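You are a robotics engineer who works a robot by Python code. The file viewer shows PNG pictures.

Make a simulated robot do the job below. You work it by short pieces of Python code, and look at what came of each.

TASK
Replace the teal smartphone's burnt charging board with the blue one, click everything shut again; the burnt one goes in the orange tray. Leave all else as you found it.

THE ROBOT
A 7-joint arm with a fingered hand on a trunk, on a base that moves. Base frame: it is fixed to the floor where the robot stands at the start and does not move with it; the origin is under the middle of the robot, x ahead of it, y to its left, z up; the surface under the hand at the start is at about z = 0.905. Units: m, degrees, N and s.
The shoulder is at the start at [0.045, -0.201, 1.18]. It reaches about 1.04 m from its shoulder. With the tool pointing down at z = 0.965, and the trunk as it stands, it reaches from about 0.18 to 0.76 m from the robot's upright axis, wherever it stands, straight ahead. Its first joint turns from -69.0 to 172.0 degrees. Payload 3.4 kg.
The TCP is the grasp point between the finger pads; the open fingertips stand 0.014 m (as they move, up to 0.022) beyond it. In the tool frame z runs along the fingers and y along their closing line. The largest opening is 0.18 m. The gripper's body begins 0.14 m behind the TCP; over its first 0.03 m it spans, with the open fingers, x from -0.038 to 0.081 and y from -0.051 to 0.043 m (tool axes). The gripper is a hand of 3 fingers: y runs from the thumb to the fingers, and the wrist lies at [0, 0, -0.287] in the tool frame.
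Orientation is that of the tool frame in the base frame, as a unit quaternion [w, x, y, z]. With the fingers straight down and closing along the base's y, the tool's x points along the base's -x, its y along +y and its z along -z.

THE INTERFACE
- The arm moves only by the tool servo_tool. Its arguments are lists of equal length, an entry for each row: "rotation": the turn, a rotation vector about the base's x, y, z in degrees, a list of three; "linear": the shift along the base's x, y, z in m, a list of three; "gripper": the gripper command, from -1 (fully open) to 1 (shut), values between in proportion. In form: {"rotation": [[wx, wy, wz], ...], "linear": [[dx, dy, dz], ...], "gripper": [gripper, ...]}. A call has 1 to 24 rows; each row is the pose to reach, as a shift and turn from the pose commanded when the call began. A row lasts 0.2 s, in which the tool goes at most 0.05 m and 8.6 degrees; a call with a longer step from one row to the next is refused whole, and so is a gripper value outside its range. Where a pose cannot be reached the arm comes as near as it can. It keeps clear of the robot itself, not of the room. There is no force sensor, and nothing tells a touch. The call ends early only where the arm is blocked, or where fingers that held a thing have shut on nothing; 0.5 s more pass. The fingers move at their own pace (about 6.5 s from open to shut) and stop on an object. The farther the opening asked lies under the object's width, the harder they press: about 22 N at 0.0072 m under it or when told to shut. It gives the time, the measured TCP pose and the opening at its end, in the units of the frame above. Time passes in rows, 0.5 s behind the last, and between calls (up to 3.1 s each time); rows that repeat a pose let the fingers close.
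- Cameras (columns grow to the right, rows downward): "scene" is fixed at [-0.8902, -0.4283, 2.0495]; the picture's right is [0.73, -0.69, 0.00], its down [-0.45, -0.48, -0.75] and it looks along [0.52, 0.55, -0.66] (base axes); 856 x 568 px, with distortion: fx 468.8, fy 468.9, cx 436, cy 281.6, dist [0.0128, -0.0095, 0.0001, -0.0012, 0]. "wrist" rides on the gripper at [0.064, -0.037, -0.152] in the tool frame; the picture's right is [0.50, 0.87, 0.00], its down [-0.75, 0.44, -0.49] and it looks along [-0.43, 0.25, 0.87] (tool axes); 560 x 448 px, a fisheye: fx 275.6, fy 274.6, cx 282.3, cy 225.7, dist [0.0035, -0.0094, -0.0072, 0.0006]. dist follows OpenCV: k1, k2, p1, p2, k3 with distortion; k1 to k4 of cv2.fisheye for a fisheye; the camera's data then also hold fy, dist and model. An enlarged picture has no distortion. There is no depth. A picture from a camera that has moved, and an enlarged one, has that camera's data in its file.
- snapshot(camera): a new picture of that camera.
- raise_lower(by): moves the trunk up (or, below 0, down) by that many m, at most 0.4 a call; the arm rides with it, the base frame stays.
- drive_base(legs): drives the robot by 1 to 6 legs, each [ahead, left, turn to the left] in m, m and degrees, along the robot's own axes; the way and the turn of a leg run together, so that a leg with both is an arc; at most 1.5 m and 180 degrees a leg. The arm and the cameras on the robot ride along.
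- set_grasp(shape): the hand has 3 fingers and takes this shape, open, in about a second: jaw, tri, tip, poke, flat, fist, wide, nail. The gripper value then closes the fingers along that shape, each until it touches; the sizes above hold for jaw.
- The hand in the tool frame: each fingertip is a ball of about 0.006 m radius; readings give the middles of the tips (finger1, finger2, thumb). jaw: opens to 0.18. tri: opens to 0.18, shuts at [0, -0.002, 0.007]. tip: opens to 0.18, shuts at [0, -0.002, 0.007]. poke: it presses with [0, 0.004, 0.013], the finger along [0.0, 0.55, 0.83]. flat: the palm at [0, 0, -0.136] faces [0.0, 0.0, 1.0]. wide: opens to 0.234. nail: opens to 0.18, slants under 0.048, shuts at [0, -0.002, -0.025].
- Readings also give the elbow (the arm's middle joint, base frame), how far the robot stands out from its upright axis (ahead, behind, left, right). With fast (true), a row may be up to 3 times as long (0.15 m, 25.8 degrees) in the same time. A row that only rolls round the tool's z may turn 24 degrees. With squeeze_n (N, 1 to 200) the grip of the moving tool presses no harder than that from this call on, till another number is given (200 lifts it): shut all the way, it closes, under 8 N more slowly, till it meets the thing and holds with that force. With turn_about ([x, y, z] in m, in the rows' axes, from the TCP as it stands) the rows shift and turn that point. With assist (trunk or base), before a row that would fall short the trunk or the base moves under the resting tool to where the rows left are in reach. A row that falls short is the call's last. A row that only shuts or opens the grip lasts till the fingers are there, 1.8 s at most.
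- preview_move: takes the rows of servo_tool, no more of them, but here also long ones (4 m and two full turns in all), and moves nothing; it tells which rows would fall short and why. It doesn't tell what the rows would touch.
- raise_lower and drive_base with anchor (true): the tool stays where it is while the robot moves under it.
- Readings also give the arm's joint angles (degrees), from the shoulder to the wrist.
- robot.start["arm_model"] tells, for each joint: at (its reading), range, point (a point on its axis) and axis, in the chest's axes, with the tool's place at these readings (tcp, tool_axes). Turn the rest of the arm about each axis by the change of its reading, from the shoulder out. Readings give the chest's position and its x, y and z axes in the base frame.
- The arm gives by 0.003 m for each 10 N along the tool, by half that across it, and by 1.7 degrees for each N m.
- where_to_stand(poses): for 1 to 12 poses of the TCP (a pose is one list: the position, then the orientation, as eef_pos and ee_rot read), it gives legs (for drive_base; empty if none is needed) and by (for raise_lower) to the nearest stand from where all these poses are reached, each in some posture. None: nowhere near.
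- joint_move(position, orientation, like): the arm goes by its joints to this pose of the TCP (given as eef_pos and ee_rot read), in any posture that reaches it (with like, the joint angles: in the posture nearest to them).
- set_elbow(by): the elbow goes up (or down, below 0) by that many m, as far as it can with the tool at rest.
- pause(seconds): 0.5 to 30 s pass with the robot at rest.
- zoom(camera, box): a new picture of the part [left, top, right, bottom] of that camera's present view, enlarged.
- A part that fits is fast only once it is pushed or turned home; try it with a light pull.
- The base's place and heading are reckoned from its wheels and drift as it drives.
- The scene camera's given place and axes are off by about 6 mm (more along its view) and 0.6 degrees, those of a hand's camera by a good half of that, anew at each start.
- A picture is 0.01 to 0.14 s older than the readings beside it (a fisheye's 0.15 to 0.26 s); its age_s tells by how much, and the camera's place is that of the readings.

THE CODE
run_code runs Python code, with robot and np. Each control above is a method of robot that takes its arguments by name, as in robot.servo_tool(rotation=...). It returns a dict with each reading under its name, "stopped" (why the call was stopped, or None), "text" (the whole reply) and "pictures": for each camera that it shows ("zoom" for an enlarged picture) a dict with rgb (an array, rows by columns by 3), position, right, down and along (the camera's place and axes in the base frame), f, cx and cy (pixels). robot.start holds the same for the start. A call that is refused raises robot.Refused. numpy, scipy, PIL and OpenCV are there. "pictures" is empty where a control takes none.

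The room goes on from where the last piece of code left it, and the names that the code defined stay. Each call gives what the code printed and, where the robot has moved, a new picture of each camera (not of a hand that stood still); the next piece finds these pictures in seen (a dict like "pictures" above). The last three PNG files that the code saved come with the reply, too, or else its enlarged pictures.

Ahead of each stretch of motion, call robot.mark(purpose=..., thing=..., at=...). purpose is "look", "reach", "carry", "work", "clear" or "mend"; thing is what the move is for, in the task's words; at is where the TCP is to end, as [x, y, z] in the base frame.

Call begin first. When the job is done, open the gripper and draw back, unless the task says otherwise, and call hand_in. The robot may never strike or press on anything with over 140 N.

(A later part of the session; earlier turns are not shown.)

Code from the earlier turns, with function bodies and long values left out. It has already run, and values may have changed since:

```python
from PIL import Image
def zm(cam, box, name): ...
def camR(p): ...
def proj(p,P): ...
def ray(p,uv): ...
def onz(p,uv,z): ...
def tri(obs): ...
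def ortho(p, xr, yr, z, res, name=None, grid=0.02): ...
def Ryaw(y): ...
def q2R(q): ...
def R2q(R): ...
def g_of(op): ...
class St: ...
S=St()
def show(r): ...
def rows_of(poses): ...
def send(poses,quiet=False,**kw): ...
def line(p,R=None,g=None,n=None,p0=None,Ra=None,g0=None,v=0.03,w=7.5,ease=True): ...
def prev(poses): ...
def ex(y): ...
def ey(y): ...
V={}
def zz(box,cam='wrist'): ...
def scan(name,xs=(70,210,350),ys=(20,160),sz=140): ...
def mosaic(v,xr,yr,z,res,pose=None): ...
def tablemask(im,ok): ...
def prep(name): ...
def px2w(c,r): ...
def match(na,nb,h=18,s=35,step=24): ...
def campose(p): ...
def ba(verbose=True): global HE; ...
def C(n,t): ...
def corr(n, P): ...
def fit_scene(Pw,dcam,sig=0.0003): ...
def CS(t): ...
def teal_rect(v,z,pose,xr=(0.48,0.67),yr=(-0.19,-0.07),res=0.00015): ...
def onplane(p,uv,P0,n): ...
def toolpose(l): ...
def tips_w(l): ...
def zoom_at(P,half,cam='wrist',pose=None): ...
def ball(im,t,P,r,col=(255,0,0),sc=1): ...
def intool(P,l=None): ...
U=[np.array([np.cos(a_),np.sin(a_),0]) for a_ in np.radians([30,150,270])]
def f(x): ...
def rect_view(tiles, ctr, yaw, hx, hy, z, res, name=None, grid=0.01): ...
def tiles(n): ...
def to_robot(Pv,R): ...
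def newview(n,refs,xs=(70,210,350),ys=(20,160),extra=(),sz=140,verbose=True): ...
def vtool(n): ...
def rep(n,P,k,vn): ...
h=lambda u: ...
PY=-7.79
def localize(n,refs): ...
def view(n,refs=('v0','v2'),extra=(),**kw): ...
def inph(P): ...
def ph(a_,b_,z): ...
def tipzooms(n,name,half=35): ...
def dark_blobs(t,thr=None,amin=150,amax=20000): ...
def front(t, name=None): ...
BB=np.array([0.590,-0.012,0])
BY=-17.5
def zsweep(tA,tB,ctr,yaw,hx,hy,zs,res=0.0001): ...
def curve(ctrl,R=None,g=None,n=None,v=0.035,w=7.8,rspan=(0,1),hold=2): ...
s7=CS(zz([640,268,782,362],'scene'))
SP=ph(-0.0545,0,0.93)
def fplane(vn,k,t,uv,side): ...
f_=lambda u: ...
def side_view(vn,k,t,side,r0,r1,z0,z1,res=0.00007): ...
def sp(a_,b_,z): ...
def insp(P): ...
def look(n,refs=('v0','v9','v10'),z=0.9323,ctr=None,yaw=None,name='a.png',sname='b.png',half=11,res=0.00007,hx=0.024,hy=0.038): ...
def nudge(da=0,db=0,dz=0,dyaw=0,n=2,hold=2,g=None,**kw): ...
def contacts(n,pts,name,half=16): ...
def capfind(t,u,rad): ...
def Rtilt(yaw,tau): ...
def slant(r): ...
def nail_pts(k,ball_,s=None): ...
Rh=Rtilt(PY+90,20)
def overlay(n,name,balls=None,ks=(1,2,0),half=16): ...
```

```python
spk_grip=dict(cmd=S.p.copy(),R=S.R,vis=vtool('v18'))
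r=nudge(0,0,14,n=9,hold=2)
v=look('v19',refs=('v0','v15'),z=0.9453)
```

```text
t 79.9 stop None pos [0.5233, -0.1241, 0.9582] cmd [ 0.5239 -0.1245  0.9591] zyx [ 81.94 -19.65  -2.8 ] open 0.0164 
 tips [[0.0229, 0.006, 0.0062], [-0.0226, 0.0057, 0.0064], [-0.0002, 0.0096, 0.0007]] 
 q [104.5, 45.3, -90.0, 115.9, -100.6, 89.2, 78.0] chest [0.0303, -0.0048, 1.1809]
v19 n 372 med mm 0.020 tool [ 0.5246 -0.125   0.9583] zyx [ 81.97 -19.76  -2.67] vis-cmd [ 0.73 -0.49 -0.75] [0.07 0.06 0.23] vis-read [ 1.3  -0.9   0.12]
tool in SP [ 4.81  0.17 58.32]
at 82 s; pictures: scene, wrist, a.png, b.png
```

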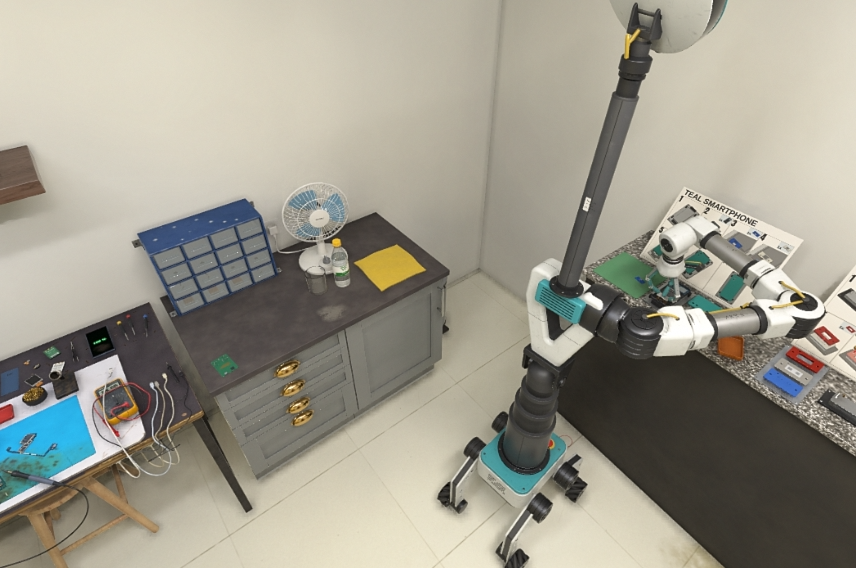

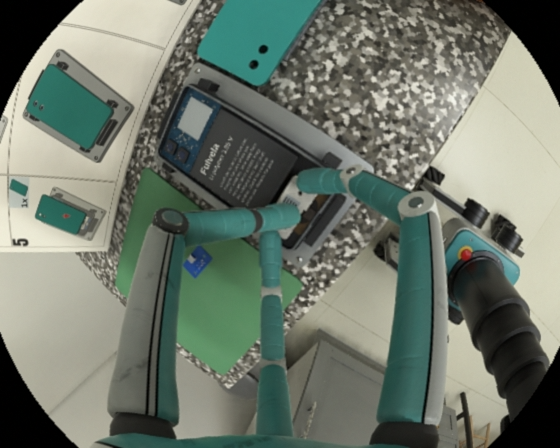

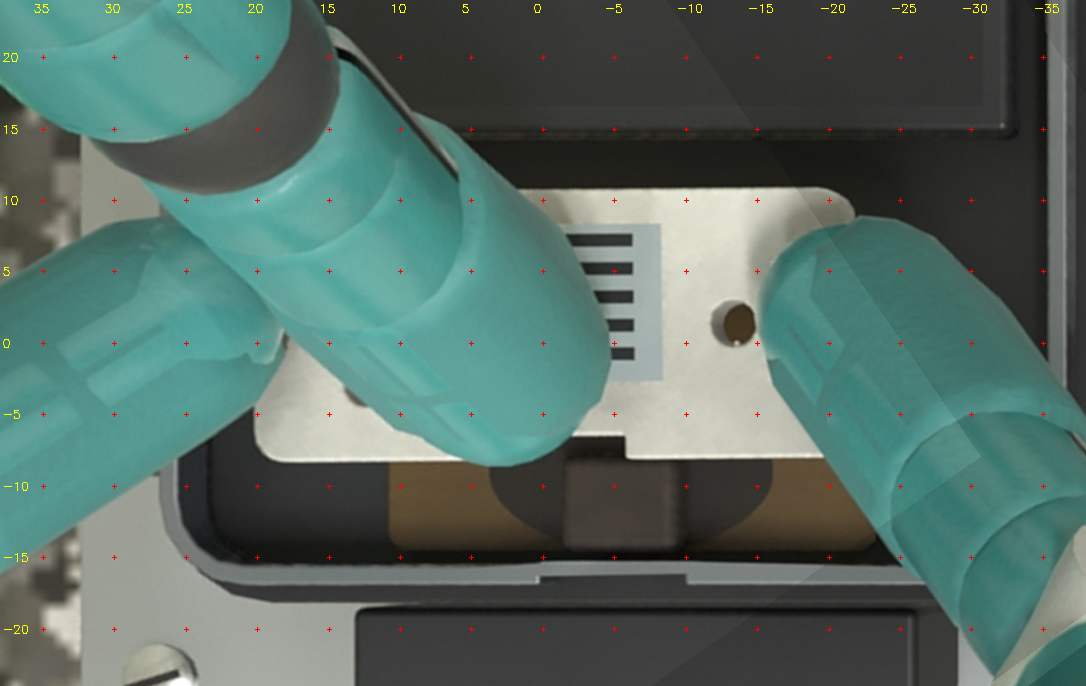

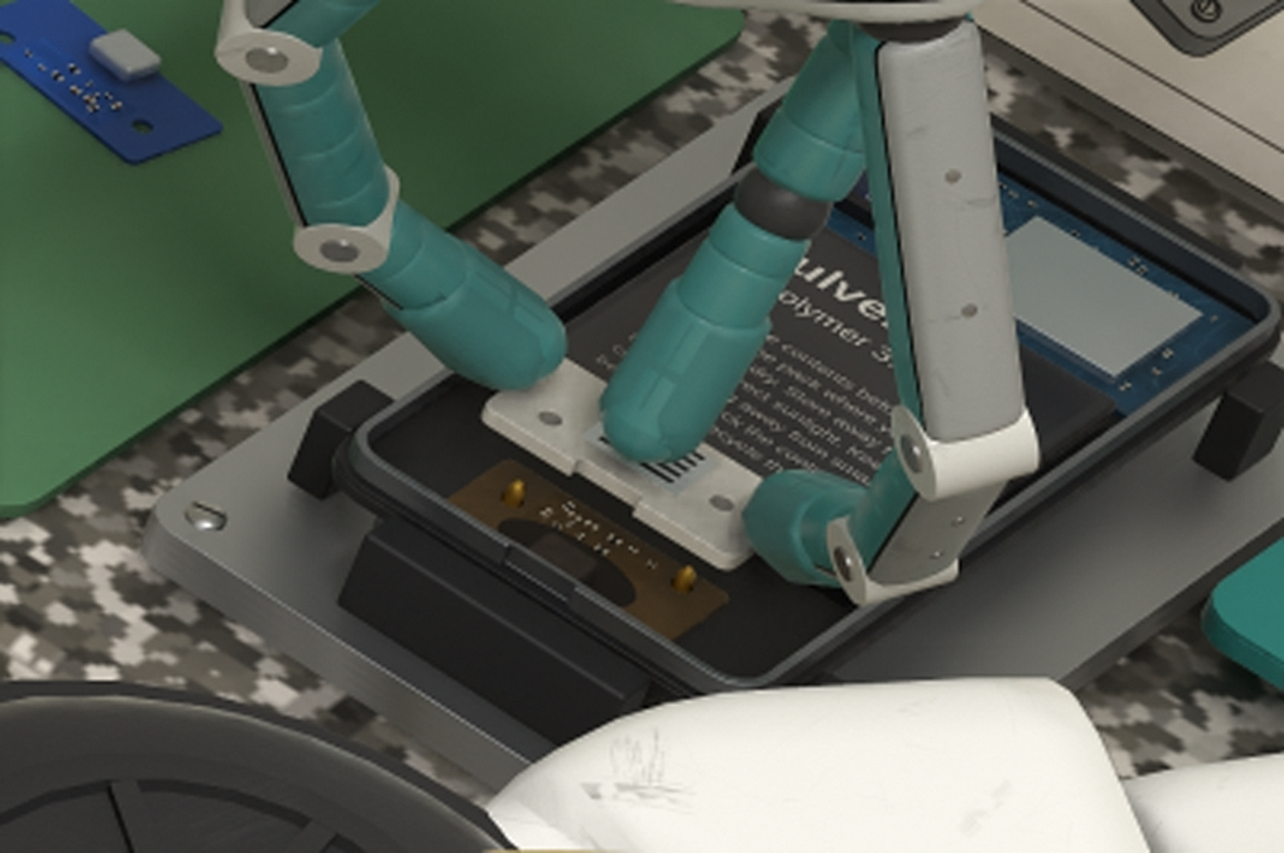

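```python
SM=np.array([0.522,-0.012,0.9123])
tg=S.p+(SM-sp(0,0,0.9453))+[0,0,-0.0012]
robot.mark(purpose='carry',thing="speaker over the burnt charging board",at=tg.tolist())
r=send(curve([S.p+[0,0.02,0.015],tg+[0,0,0.05],tg+[0,0,0.02],tg],n=12))
v=look('v20',refs=('v0','v15'),z=0.9123,ctr=SM)
```

```text
t 85.4 stop None pos [0.5256, -0.0107, 0.9261] cmd [ 0.5261 -0.012   0.9249] zyx [ 81.94 -19.65  -2.8 ] open 0.0164 
 tips [[0.0229, 0.006, 0.0062], [-0.0226, 0.0057, 0.0064], [-0.0002, 0.0096, 0.0007]] 
 q [101.6, 27.5, -91.7, 108.8, -104.0, 89.1, 88.9] chest [0.0289, -0.0037, 1.1813]
v20 n 65 med mm 0.041 tool [ 0.5269 -0.0132  0.9251] zyx [ 81.96 -19.79  -2.67] vis-cmd [ 0.84 -1.18  0.24] [0.07 0.02 0.22] vis-read [ 1.3  -2.47 -1.  ]
tool in SP [ -8.06 111.27  25.1 ]
at 88 s; pictures: scene, wrist, a.png, b.png
```

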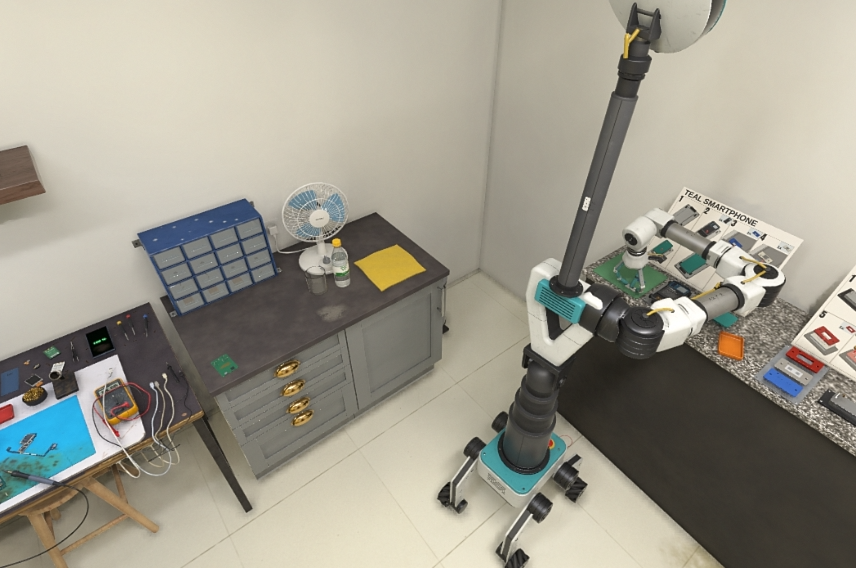

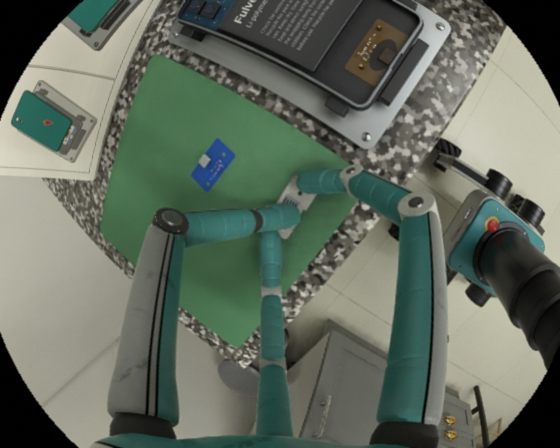

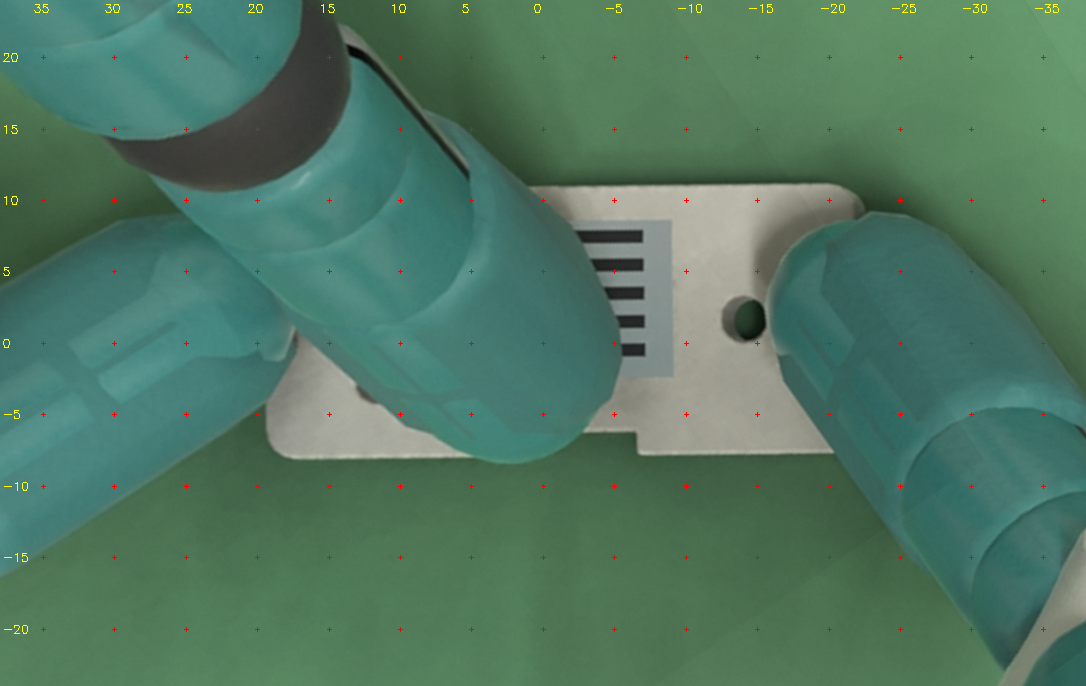

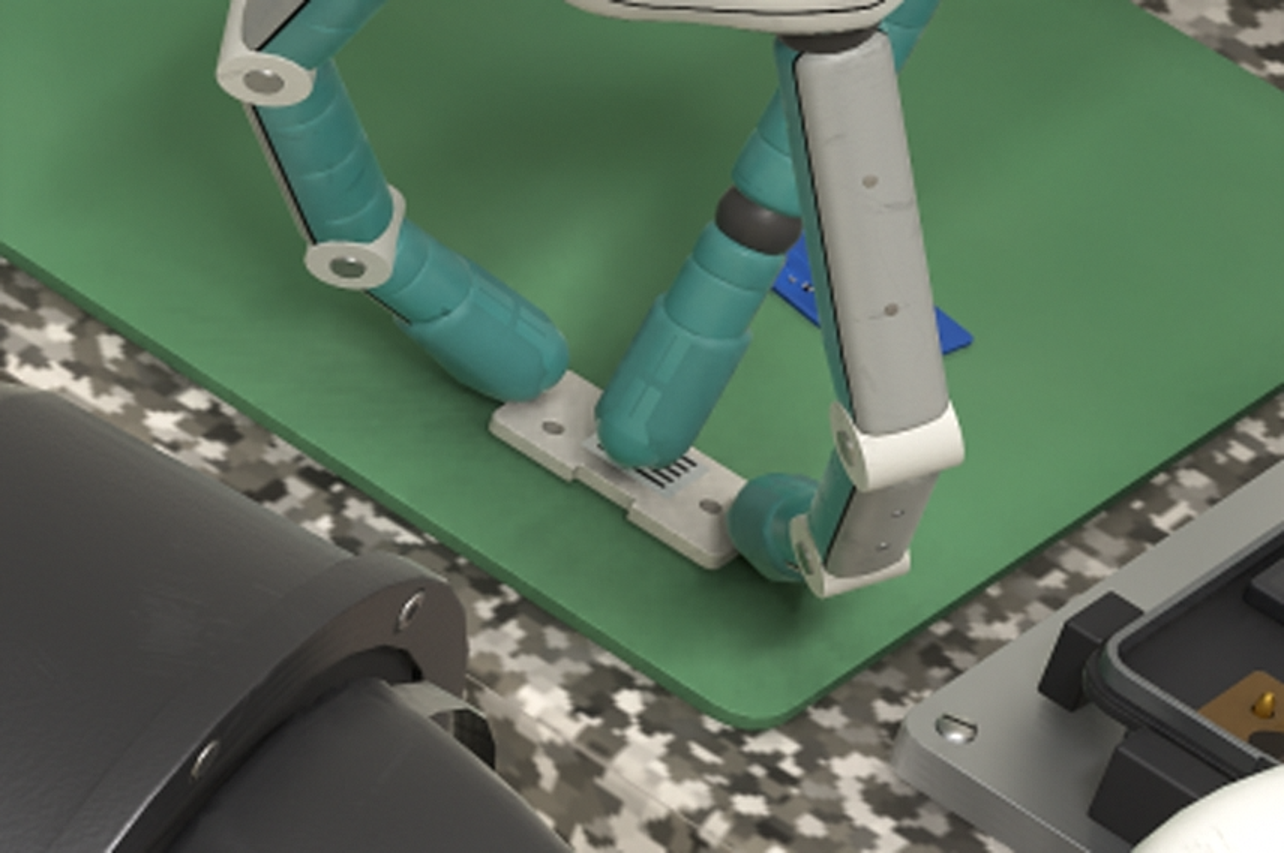

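```python
robot.mark(purpose='clear',thing="speaker over the burnt charging board",at=(S.p+0.003*ex(PY)+[0,0,0.001]).tolist())
tg=S.p+0.003*ex(PY)+[0,0,0.0015]
p=line(tg,g=g_of(0.048),n=3); r=send(p+[p[-1]]*4)
v=look('v21',refs=('v0','v15','v20'),z=0.9123,ctr=SM)
wb=zoom_at(sp(-4,0,0.928),42,'wrist',v['pose']); wbl=zoom_at(np.array([0.590,-0.0135,0.909]),40,'wrist',v['pose']); sb=zoom_at(sp(-4,0,0.928),14,'scene')
Image.fromarray(np.hstack([rect_view([wb],SP,PY,0.02,0.025,0.928,0.00006,None,0.005)[1],rect_view([wbl],BB,BY,0.02,0.025,0.9092,0.00006,None,0.005)[1]])).save('c.png')
```

```text
t 90.5 stop None pos [0.5278, -0.0094, 0.9273] cmd [ 0.529  -0.0124  0.9264] zyx [ 82.13 -19.58  -2.68] open 0.047 
 tips [[0.0265, 0.0156, 0.0074], [-0.0257, 0.0152, 0.0076], [-0.0001, -0.0304, 0.0067]] 
 q [101.8, 27.4, -91.5, 108.0, -103.6, 89.1, 88.2] chest [0.0288, -0.0038, 1.1801]
v21 n 129 med mm 0.027 tool [ 0.5299 -0.0127  0.9282] zyx [ 81.95 -19.68  -2.65] vis-cmd [ 0.88 -0.27  1.88] [0.09 0.14 0.21] vis-read [ 2.12 -3.27  0.95]
tool in SP [ -5.14 112.18  28.25]
at 91 s; pictures: scene, wrist, a.png, b.png, c.png
```

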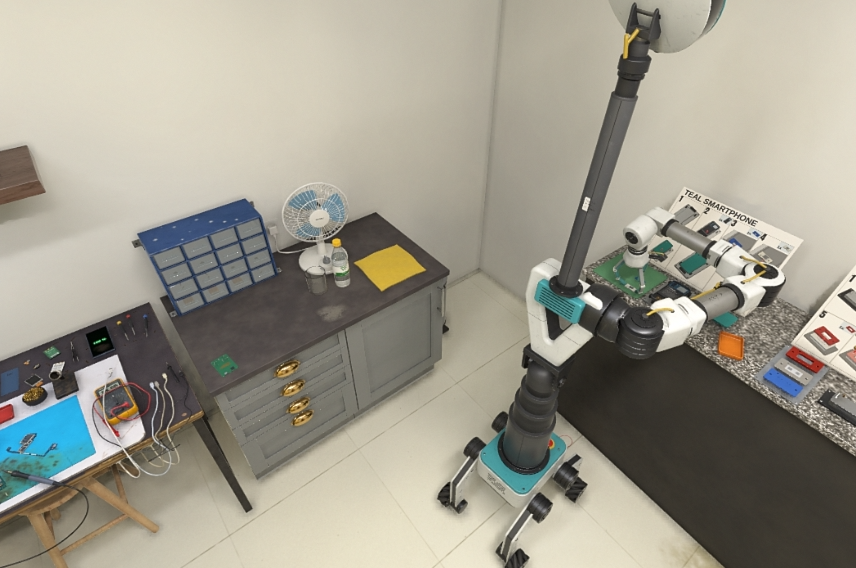

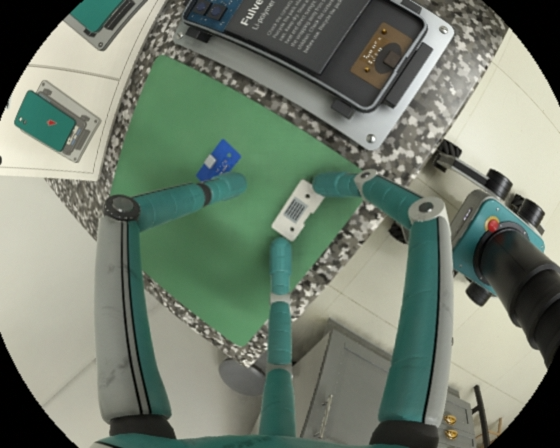

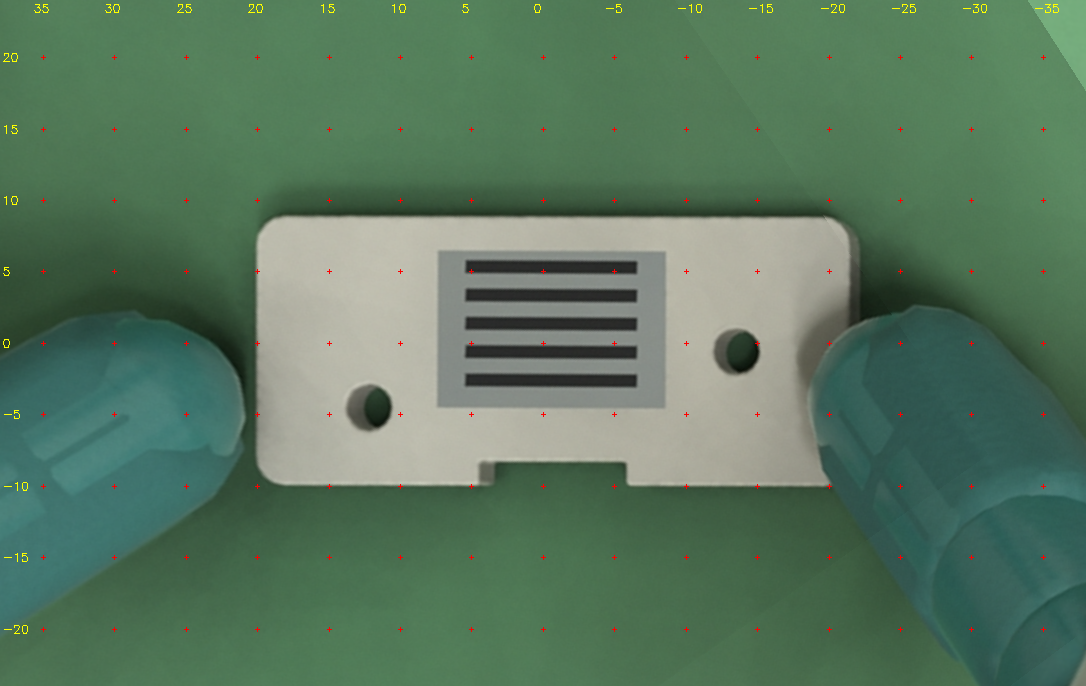

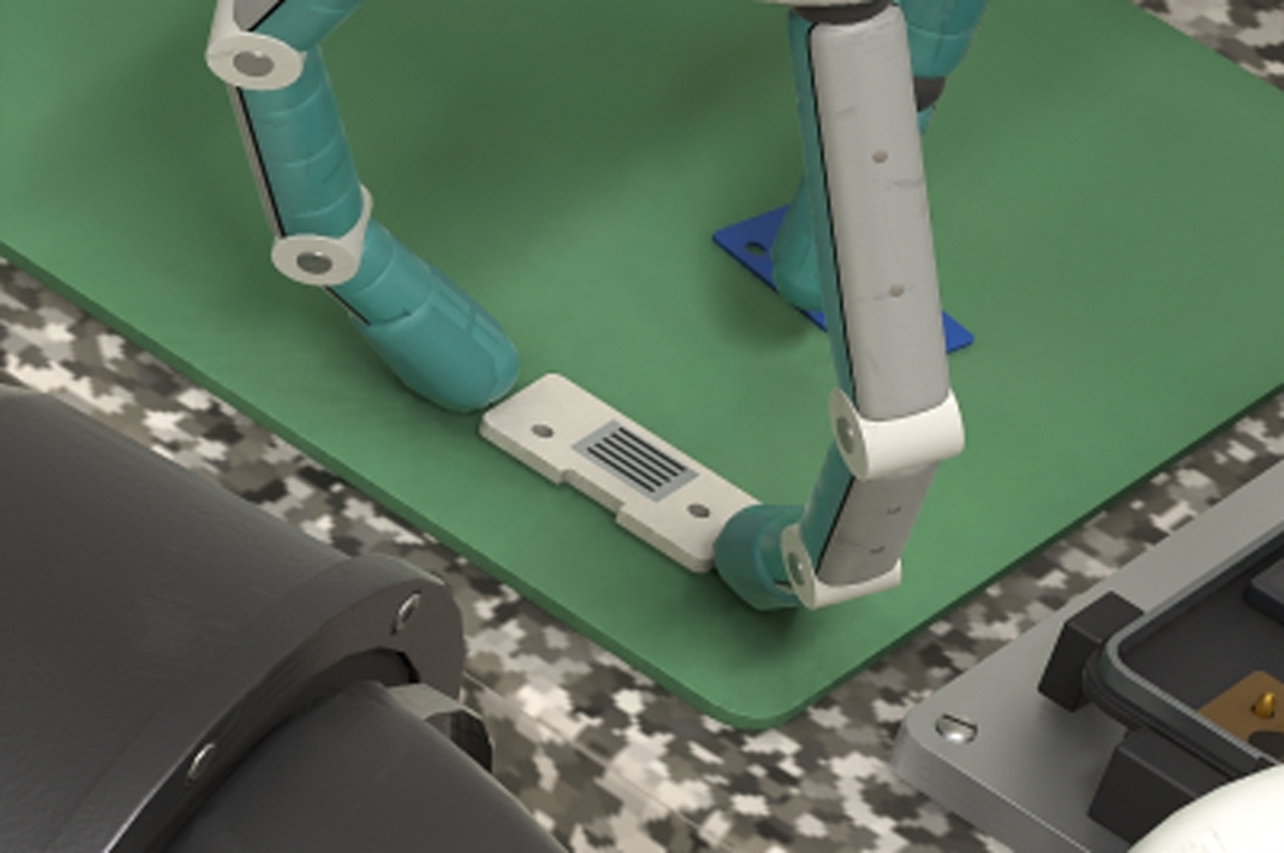

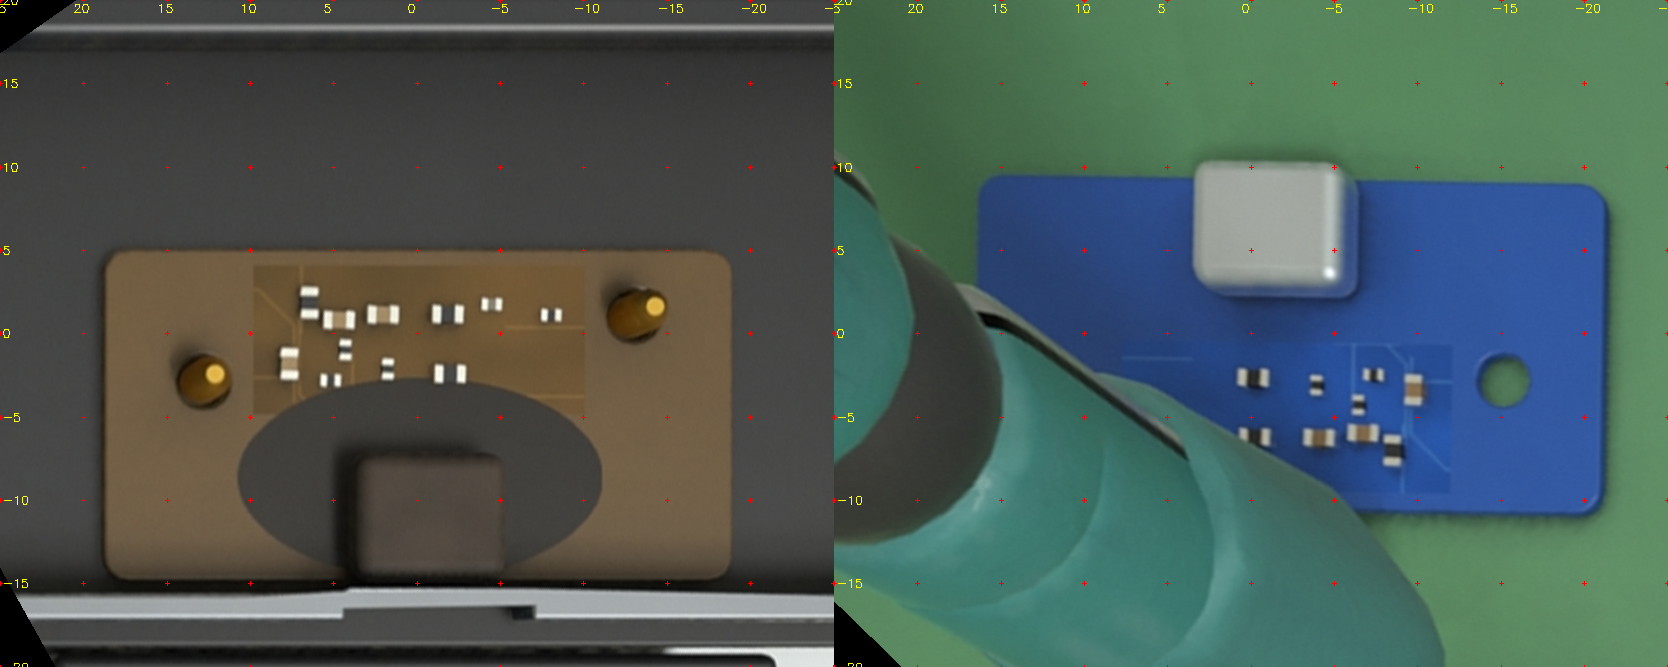

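```python
print('board top',zsweep([wb],[V['v19']['s']],sp(-2,0,0),PY,0.005,0.009,np.arange(0.925,0.932,0.0001)))
print('speaker top on mat',zsweep(v['close'],[v['s']],SM+0.001*ex(PY),PY,0.006,0.009,np.arange(0.909,0.915,0.0001)))
tcp_b=sp(-2.3,0,0.9270+0.00867)-Rh.apply([0,0.0119,0.0073]); print(insp(tcp_b))
off=np.array([0.0010,-0.0006,0.001])
hv=tcp_b+[0,0,0.004]-off
robot.mark(purpose='reach',thing="burnt charging board",at=(tcp_b-off).tolist())
p=curve([S.p+[0,0,0.04],S.p+[0,-0.02,0.06],hv+[0,0,0.045],hv+[0,0,0.025],hv],n=14)
p=[(a_,b_,S.g if i<3 else g_of(0.042)) for i,(a_,b_,c_) in enumerate(p)]
for a_,b_,c_ in p: print(insp(a_),end=' ')
r=send(p)
v=look('v22',refs=('v0','v15'),z=0.928); overlay('v22','c.png',[U[k]*0.0273+[0,0,0.0073] for k in range(3)],ks=(1,0))
```

```text
board top (0.9289, 0.809)
speaker top on mat (0.912, 0.983)
[ 6.39 -0.   46.6 ]
[ -6.04 112.29  29.24] [ -5.96 111.64  36.84] [ -5.64 108.9   47.31] [ -4.86 101.99  58.63] [-3.5  89.33 68.96] [-1.63 71.2  76.77] [ 0.48 50.2  80.95] [ 2.44 30.29 81.04] [ 3.92 15.01 77.33] [ 4.81  5.8  70.89] [ 5.19  1.74 63.32] [ 5.3   0.6  56.33] [ 5.31  0.46 51.41] [ 5.31  0.46 49.6 ] [ 5.31  0.46 49.6 ] [ 5.31  0.46 49.6 ] t 93.9 stop None pos [0.524, -0.124, 0.9492] cmd [ 0.5251 -0.1248  0.9496] zyx [ 81.94 -19.65  -2.8 ] open 0.0423 
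 tips [[0.0227, 0.0127, 0.0071], [-0.0235, 0.0137, 0.0073], [-0.0002, -0.0285, 0.0072]] 
 q [103.4, 45.3, -90.3, 115.9, -101.7, 88.6, 78.1] chest [0.0288, -0.0041, 1.1801]
v22 n 342 med mm 0.015 tool [ 0.5261 -0.125   0.9492] zyx [ 81.97 -19.73  -2.7 ] vis-cmd [ 0.95 -0.26 -0.41] [0.04 0.09 0.24] vis-read [ 2.08 -1.04 -0.01]
tool in SP [ 6.29  0.33 49.19]
1 ball [-4.16 23.93 37.69] nail [[-5.44, 22.54, 29.0], [1.55, 26.87, 31.54]]
0 ball [ -3.96 -23.35  37.67] nail [[1.77, -26.24, 31.52], [-5.25, -21.97, 28.98]]
at 94 s; pictures: scene, wrist, a.png, b.png, c.png
```

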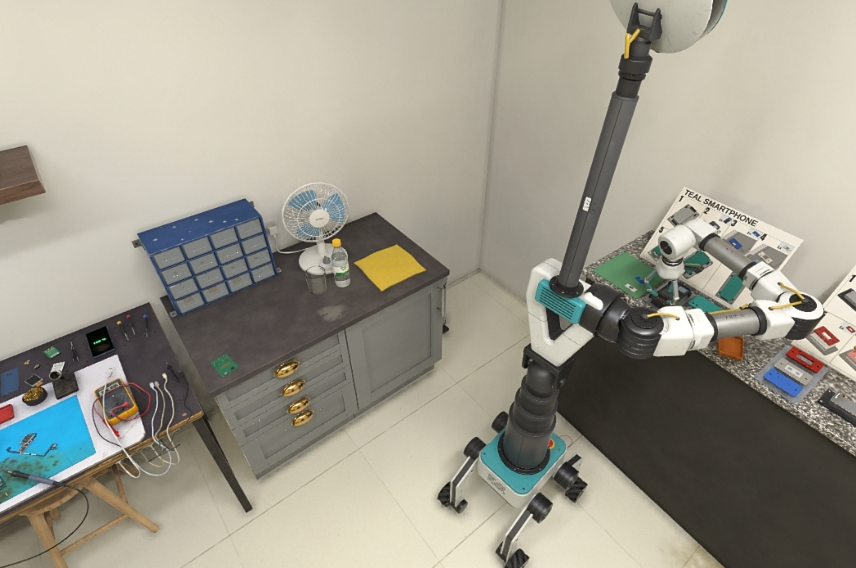

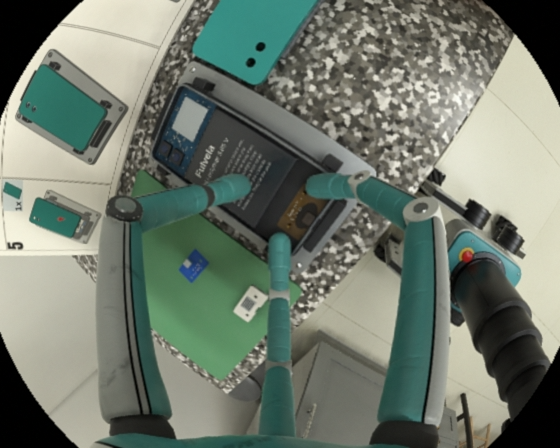

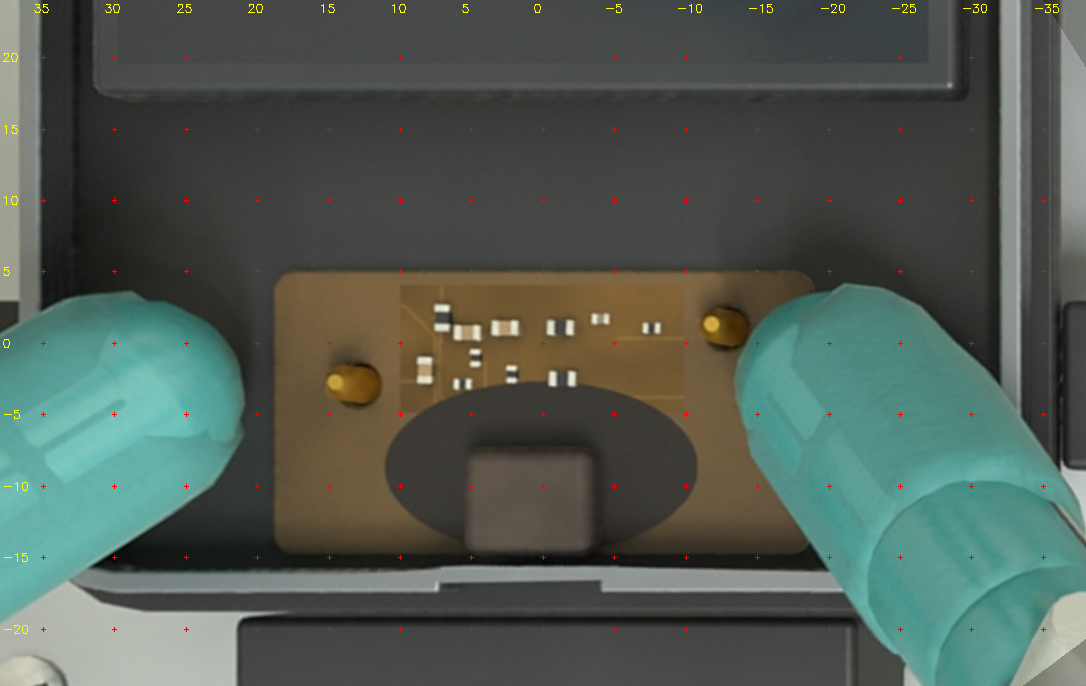

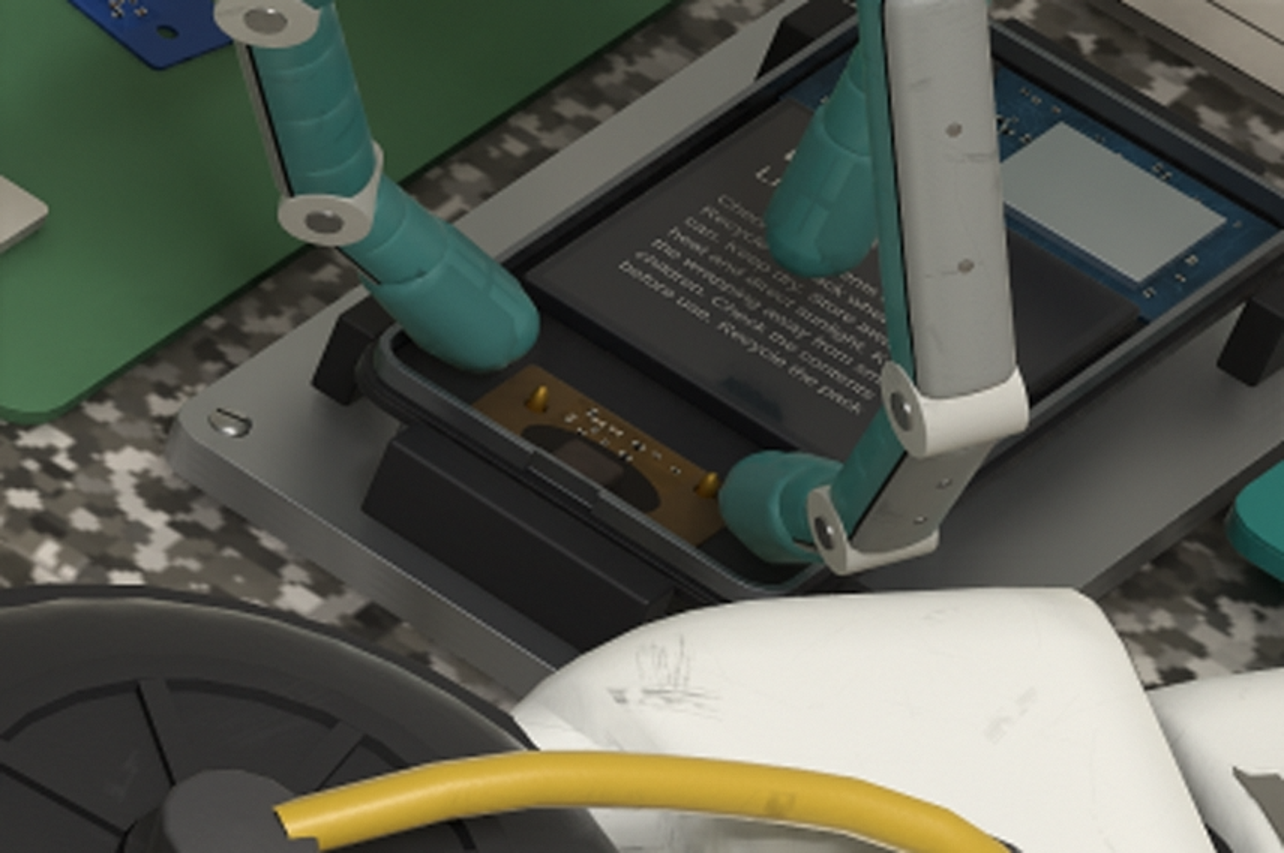

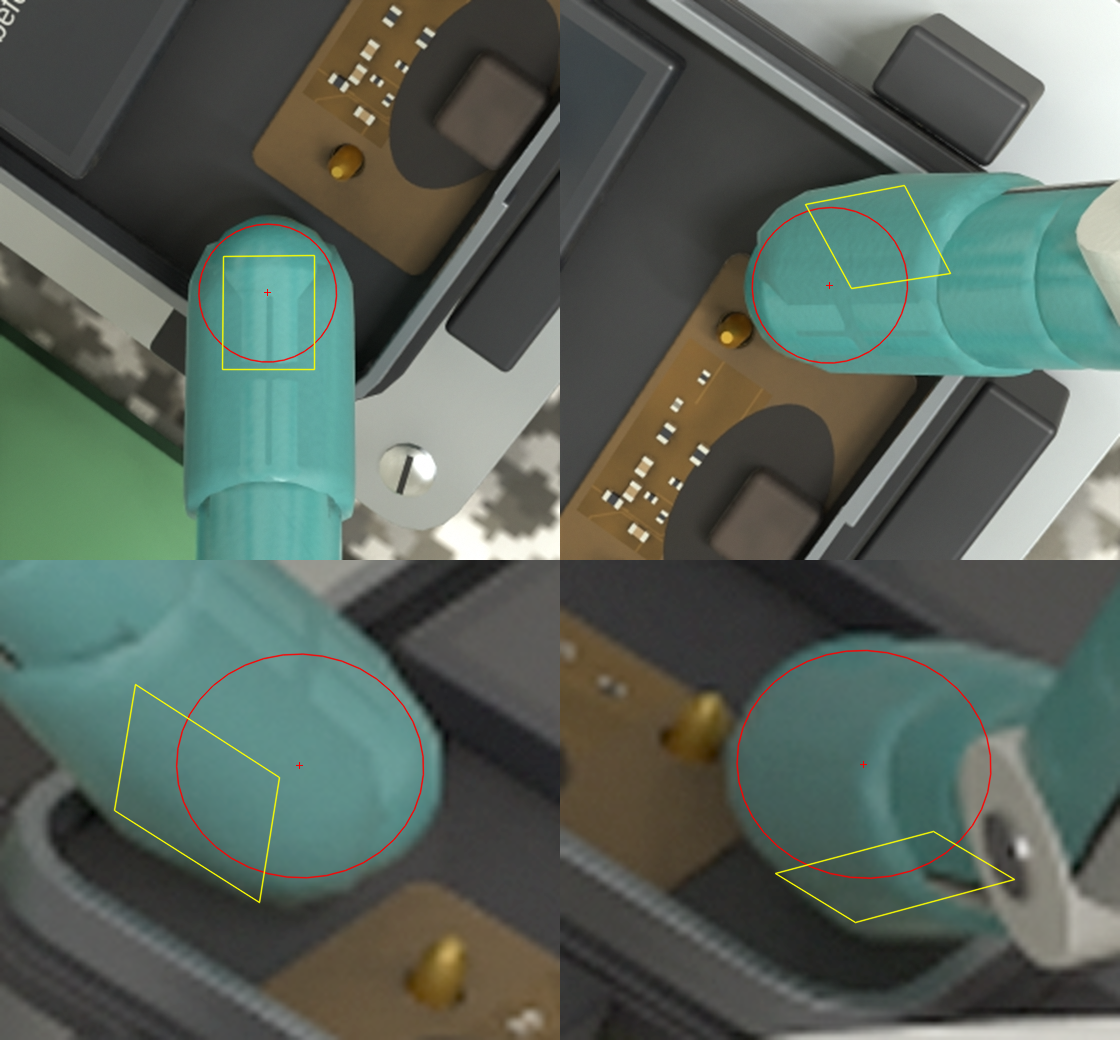

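```python
r=nudge(0,-0.2,-4.3,n=3,hold=1)
v=view('v23a',refs=('v0','v15')); print(insp(vtool('v23a')[0]))
r=send([(S.p,S.R,1.0)]*2,squeeze_n=5)
v=look('v23',refs=('v0','v15'),z=0.9282); overlay('v23','c.png')
```

```text
t 95.1 stop None pos [0.5228, -0.1237, 0.9465] cmd [ 0.5251 -0.125   0.9453] zyx [ 82.12 -19.74  -2.69] open 0.0424 
 tips [[0.0227, 0.0127, 0.0071], [-0.023, 0.0134, 0.0069], [-0.0002, -0.0285, 0.0072]] 
 q [103.1, 45.5, -90.4, 116.1, -102.0, 88.4, 78.2] chest [0.0286, -0.0041, 1.1802]
v23a n 344 med mm 0.016 tool [ 0.5255 -0.1257  0.9462] zyx [ 81.98 -19.76  -2.66] vis-cmd [ 0.38 -0.72  0.95] [0.07 0.06 0.25] vis-read [ 2.68 -2.   -0.25]
[ 5.79 -0.4  46.25]
t 100.5 stop None pos [0.5219, -0.1238, 0.9464] cmd [ 0.5251 -0.125   0.9453] zyx [ 82.11 -19.65  -2.77] open 0.0155 
 tips [[0.021, 0.0102, 0.0072], [-0.0219, 0.0104, 0.0076], [0.0002, 0.0018, 0.0039]] 
 q [103.1, 45.4, -90.4, 116.2, -102.0, 88.4, 78.3] chest [0.0283, -0.0041, 1.1801]
v23 n 341 med mm 0.018 tool [ 0.5242 -0.1254  0.9453] zyx [ 81.99 -19.64  -2.68] vis-cmd [-0.87 -0.4   0.  ] [0.05 0.18 0.25] vis-read [ 2.33 -1.58 -1.1 ]
tool in SP [ 4.51 -0.26 45.3 ]
1 ball [-2.8  21.62 34.64] nail [[-4.02, 20.11, 25.96], [2.97, 24.44, 28.49]]
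2 ball [ 4.14 -0.46 41.02] nail [[6.5, 3.86, 33.62], [6.53, -4.74, 33.61]]
0 ball [ -2.56 -21.28  35.06] nail [[3.25, -24.02, 28.92], [-3.78, -19.75, 26.39]]
at 104 s; pictures: scene, wrist, a.png, b.png, c.png
```

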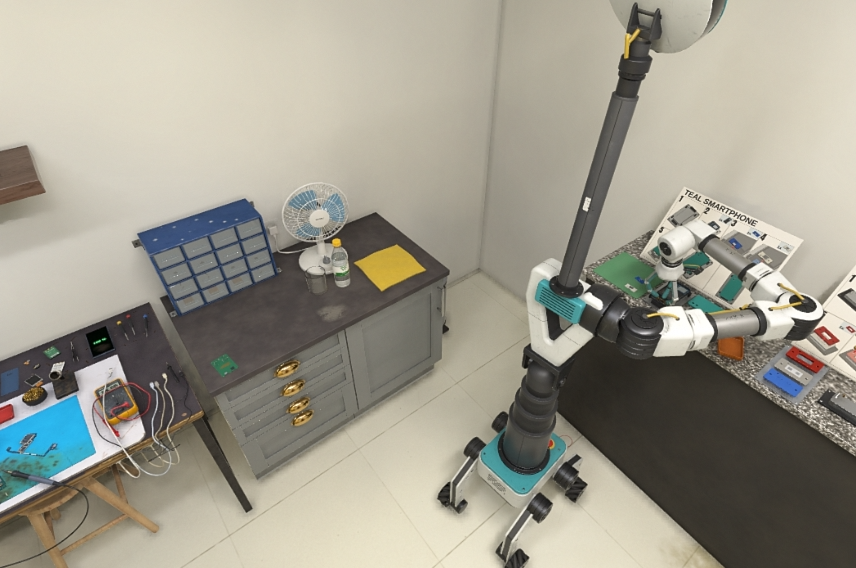

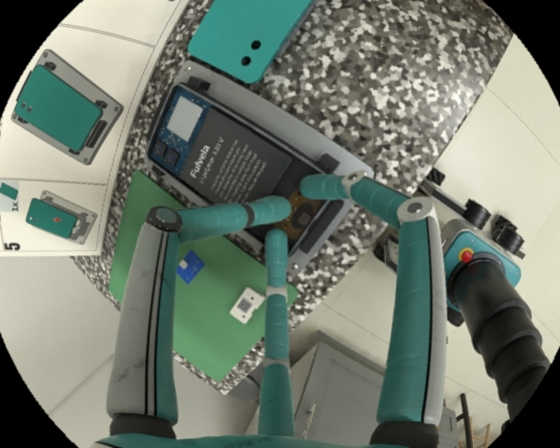

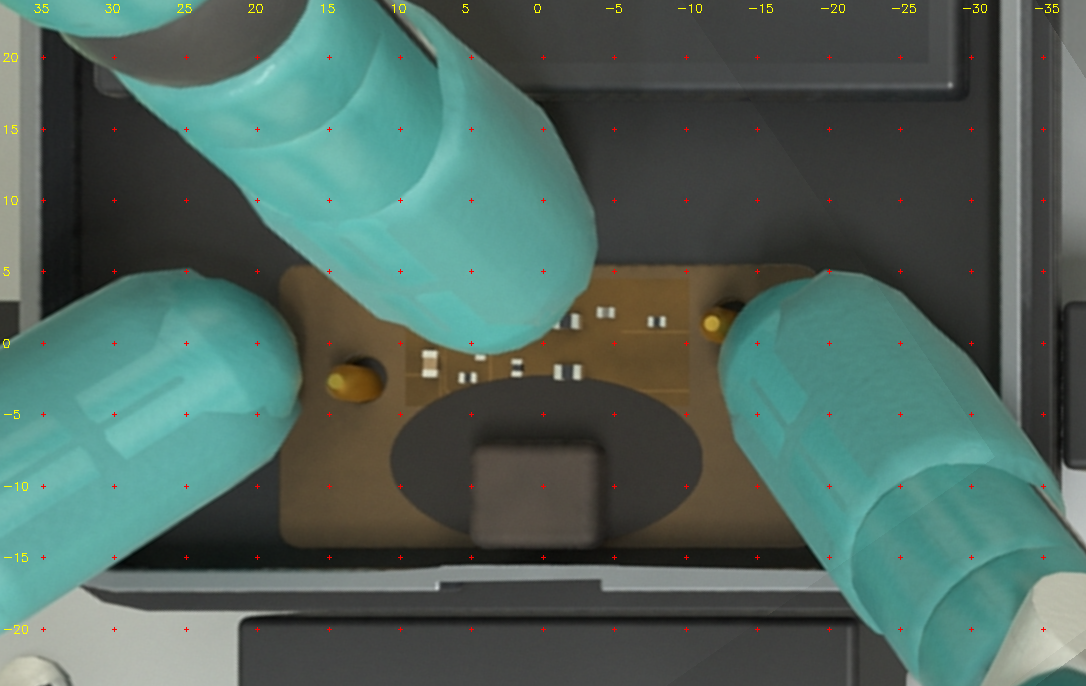

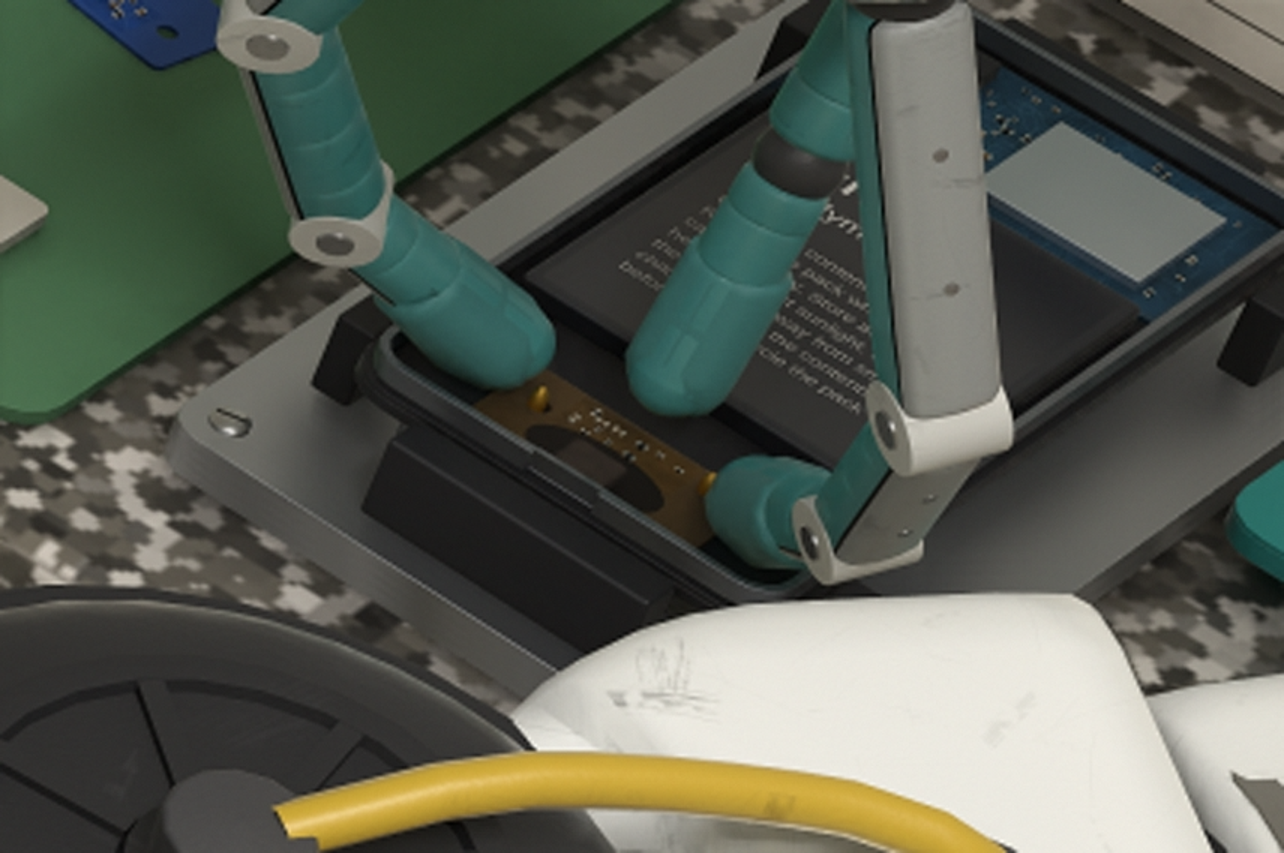

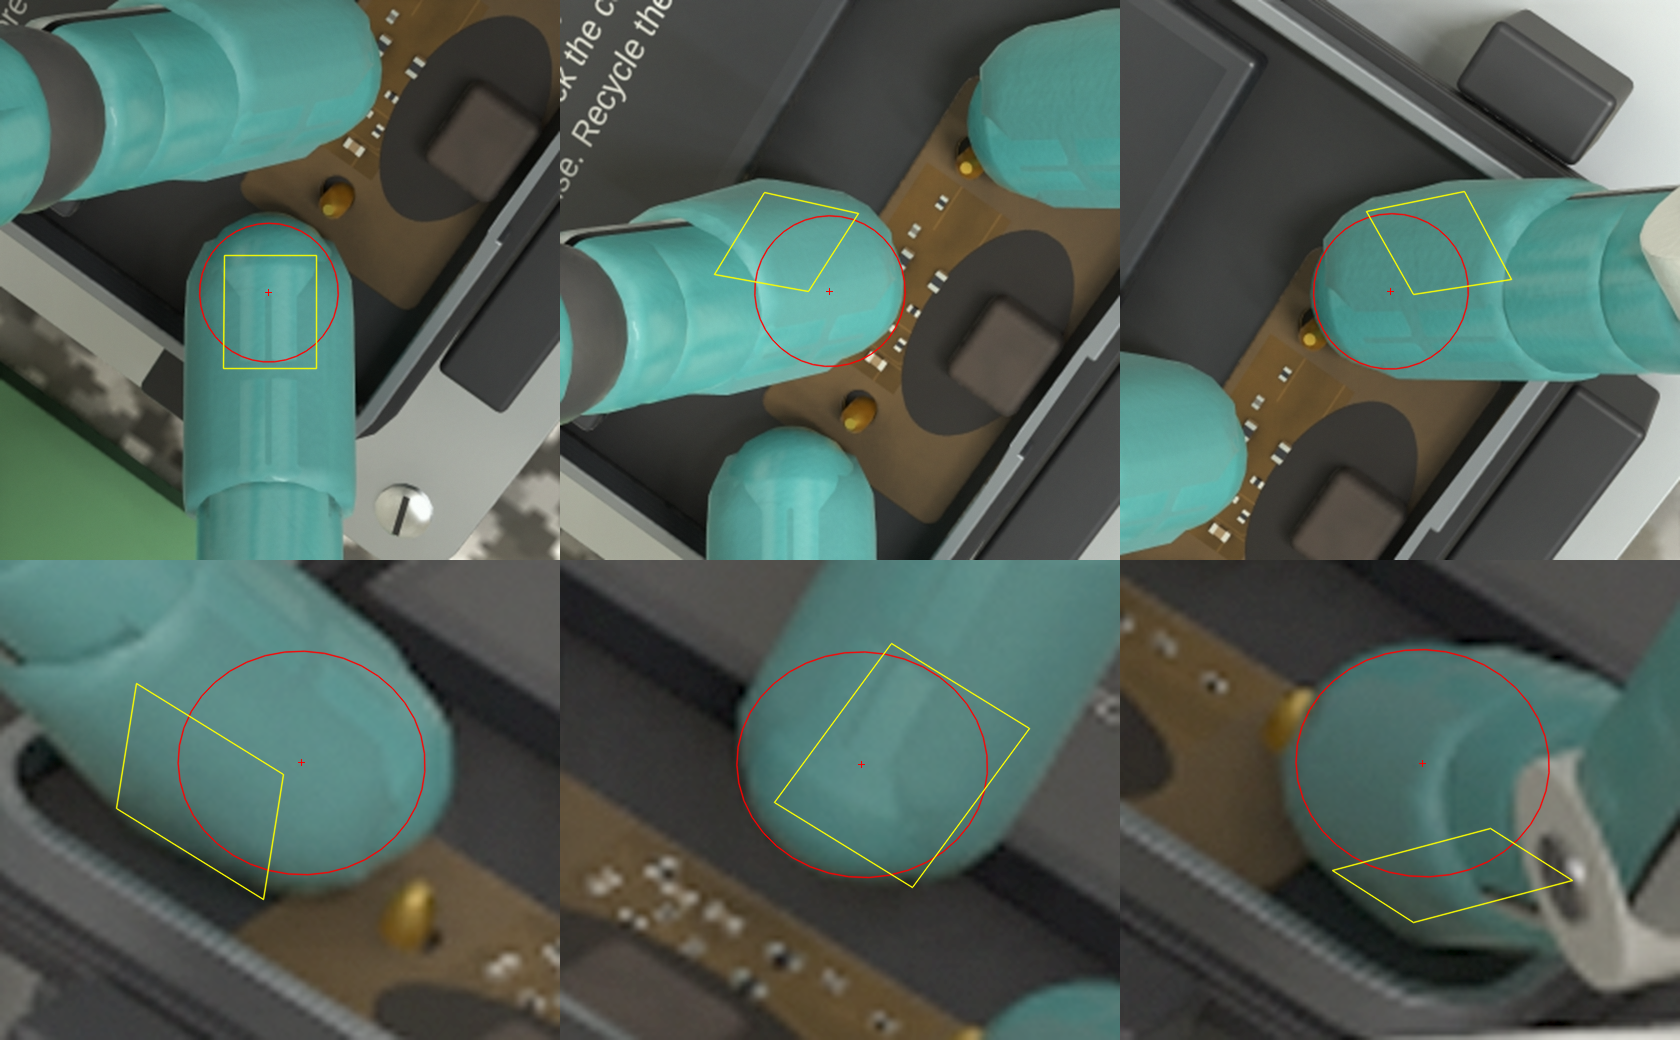

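```python
robot.mark(purpose='carry',thing="burnt charging board",at=[0.495,-0.385,0.93])
p1_=line(S.p-0.0024*ex(PY)+[0,0,-0.0003],n=2); p2_=line(p1_[-1][0]+[0,0,0.015],p0=p1_[-1][0],n=8)
r=send(p1_+p2_+[p2_[-1]])
v=look('v24',refs=('v0','v15'),z=0.942)
TR=np.array([0.495,-0.382,0])
Image.fromarray(np.hstack([rect_view(tl,TR,15,0.07,0.06,0.92,0.00025,None,0.01)[1] for tl in (tiles('v0'),tiles('v8'),[s7])])).save('c.png')
```

```text
t 106.6 stop None pos [0.5212, -0.1229, 0.9596] cmd [ 0.5227 -0.1247  0.96  ] zyx [ 82.11 -19.65  -2.77] open 0.0155 
 tips [[0.0208, 0.0078, 0.0067], [-0.0209, 0.0084, 0.0071], [0.0002, 0.0018, 0.0039]] 
 q [104.1, 45.4, -89.5, 116.2, -100.7, 89.5, 78.1] chest [0.0288, -0.0041, 1.1801]
v24 n 367 med mm 0.076 tool [ 0.5232 -0.1252  0.959 ] zyx [ 82.07 -19.6   -2.58] vis-cmd [ 0.43 -0.5  -0.97] [0.13 0.22 0.32] vis-read [ 1.96 -2.25 -0.57]
tool in SP [ 3.41 -0.18 59.03]
at 109 s; pictures: scene, wrist, a.png, b.png, c.png
```

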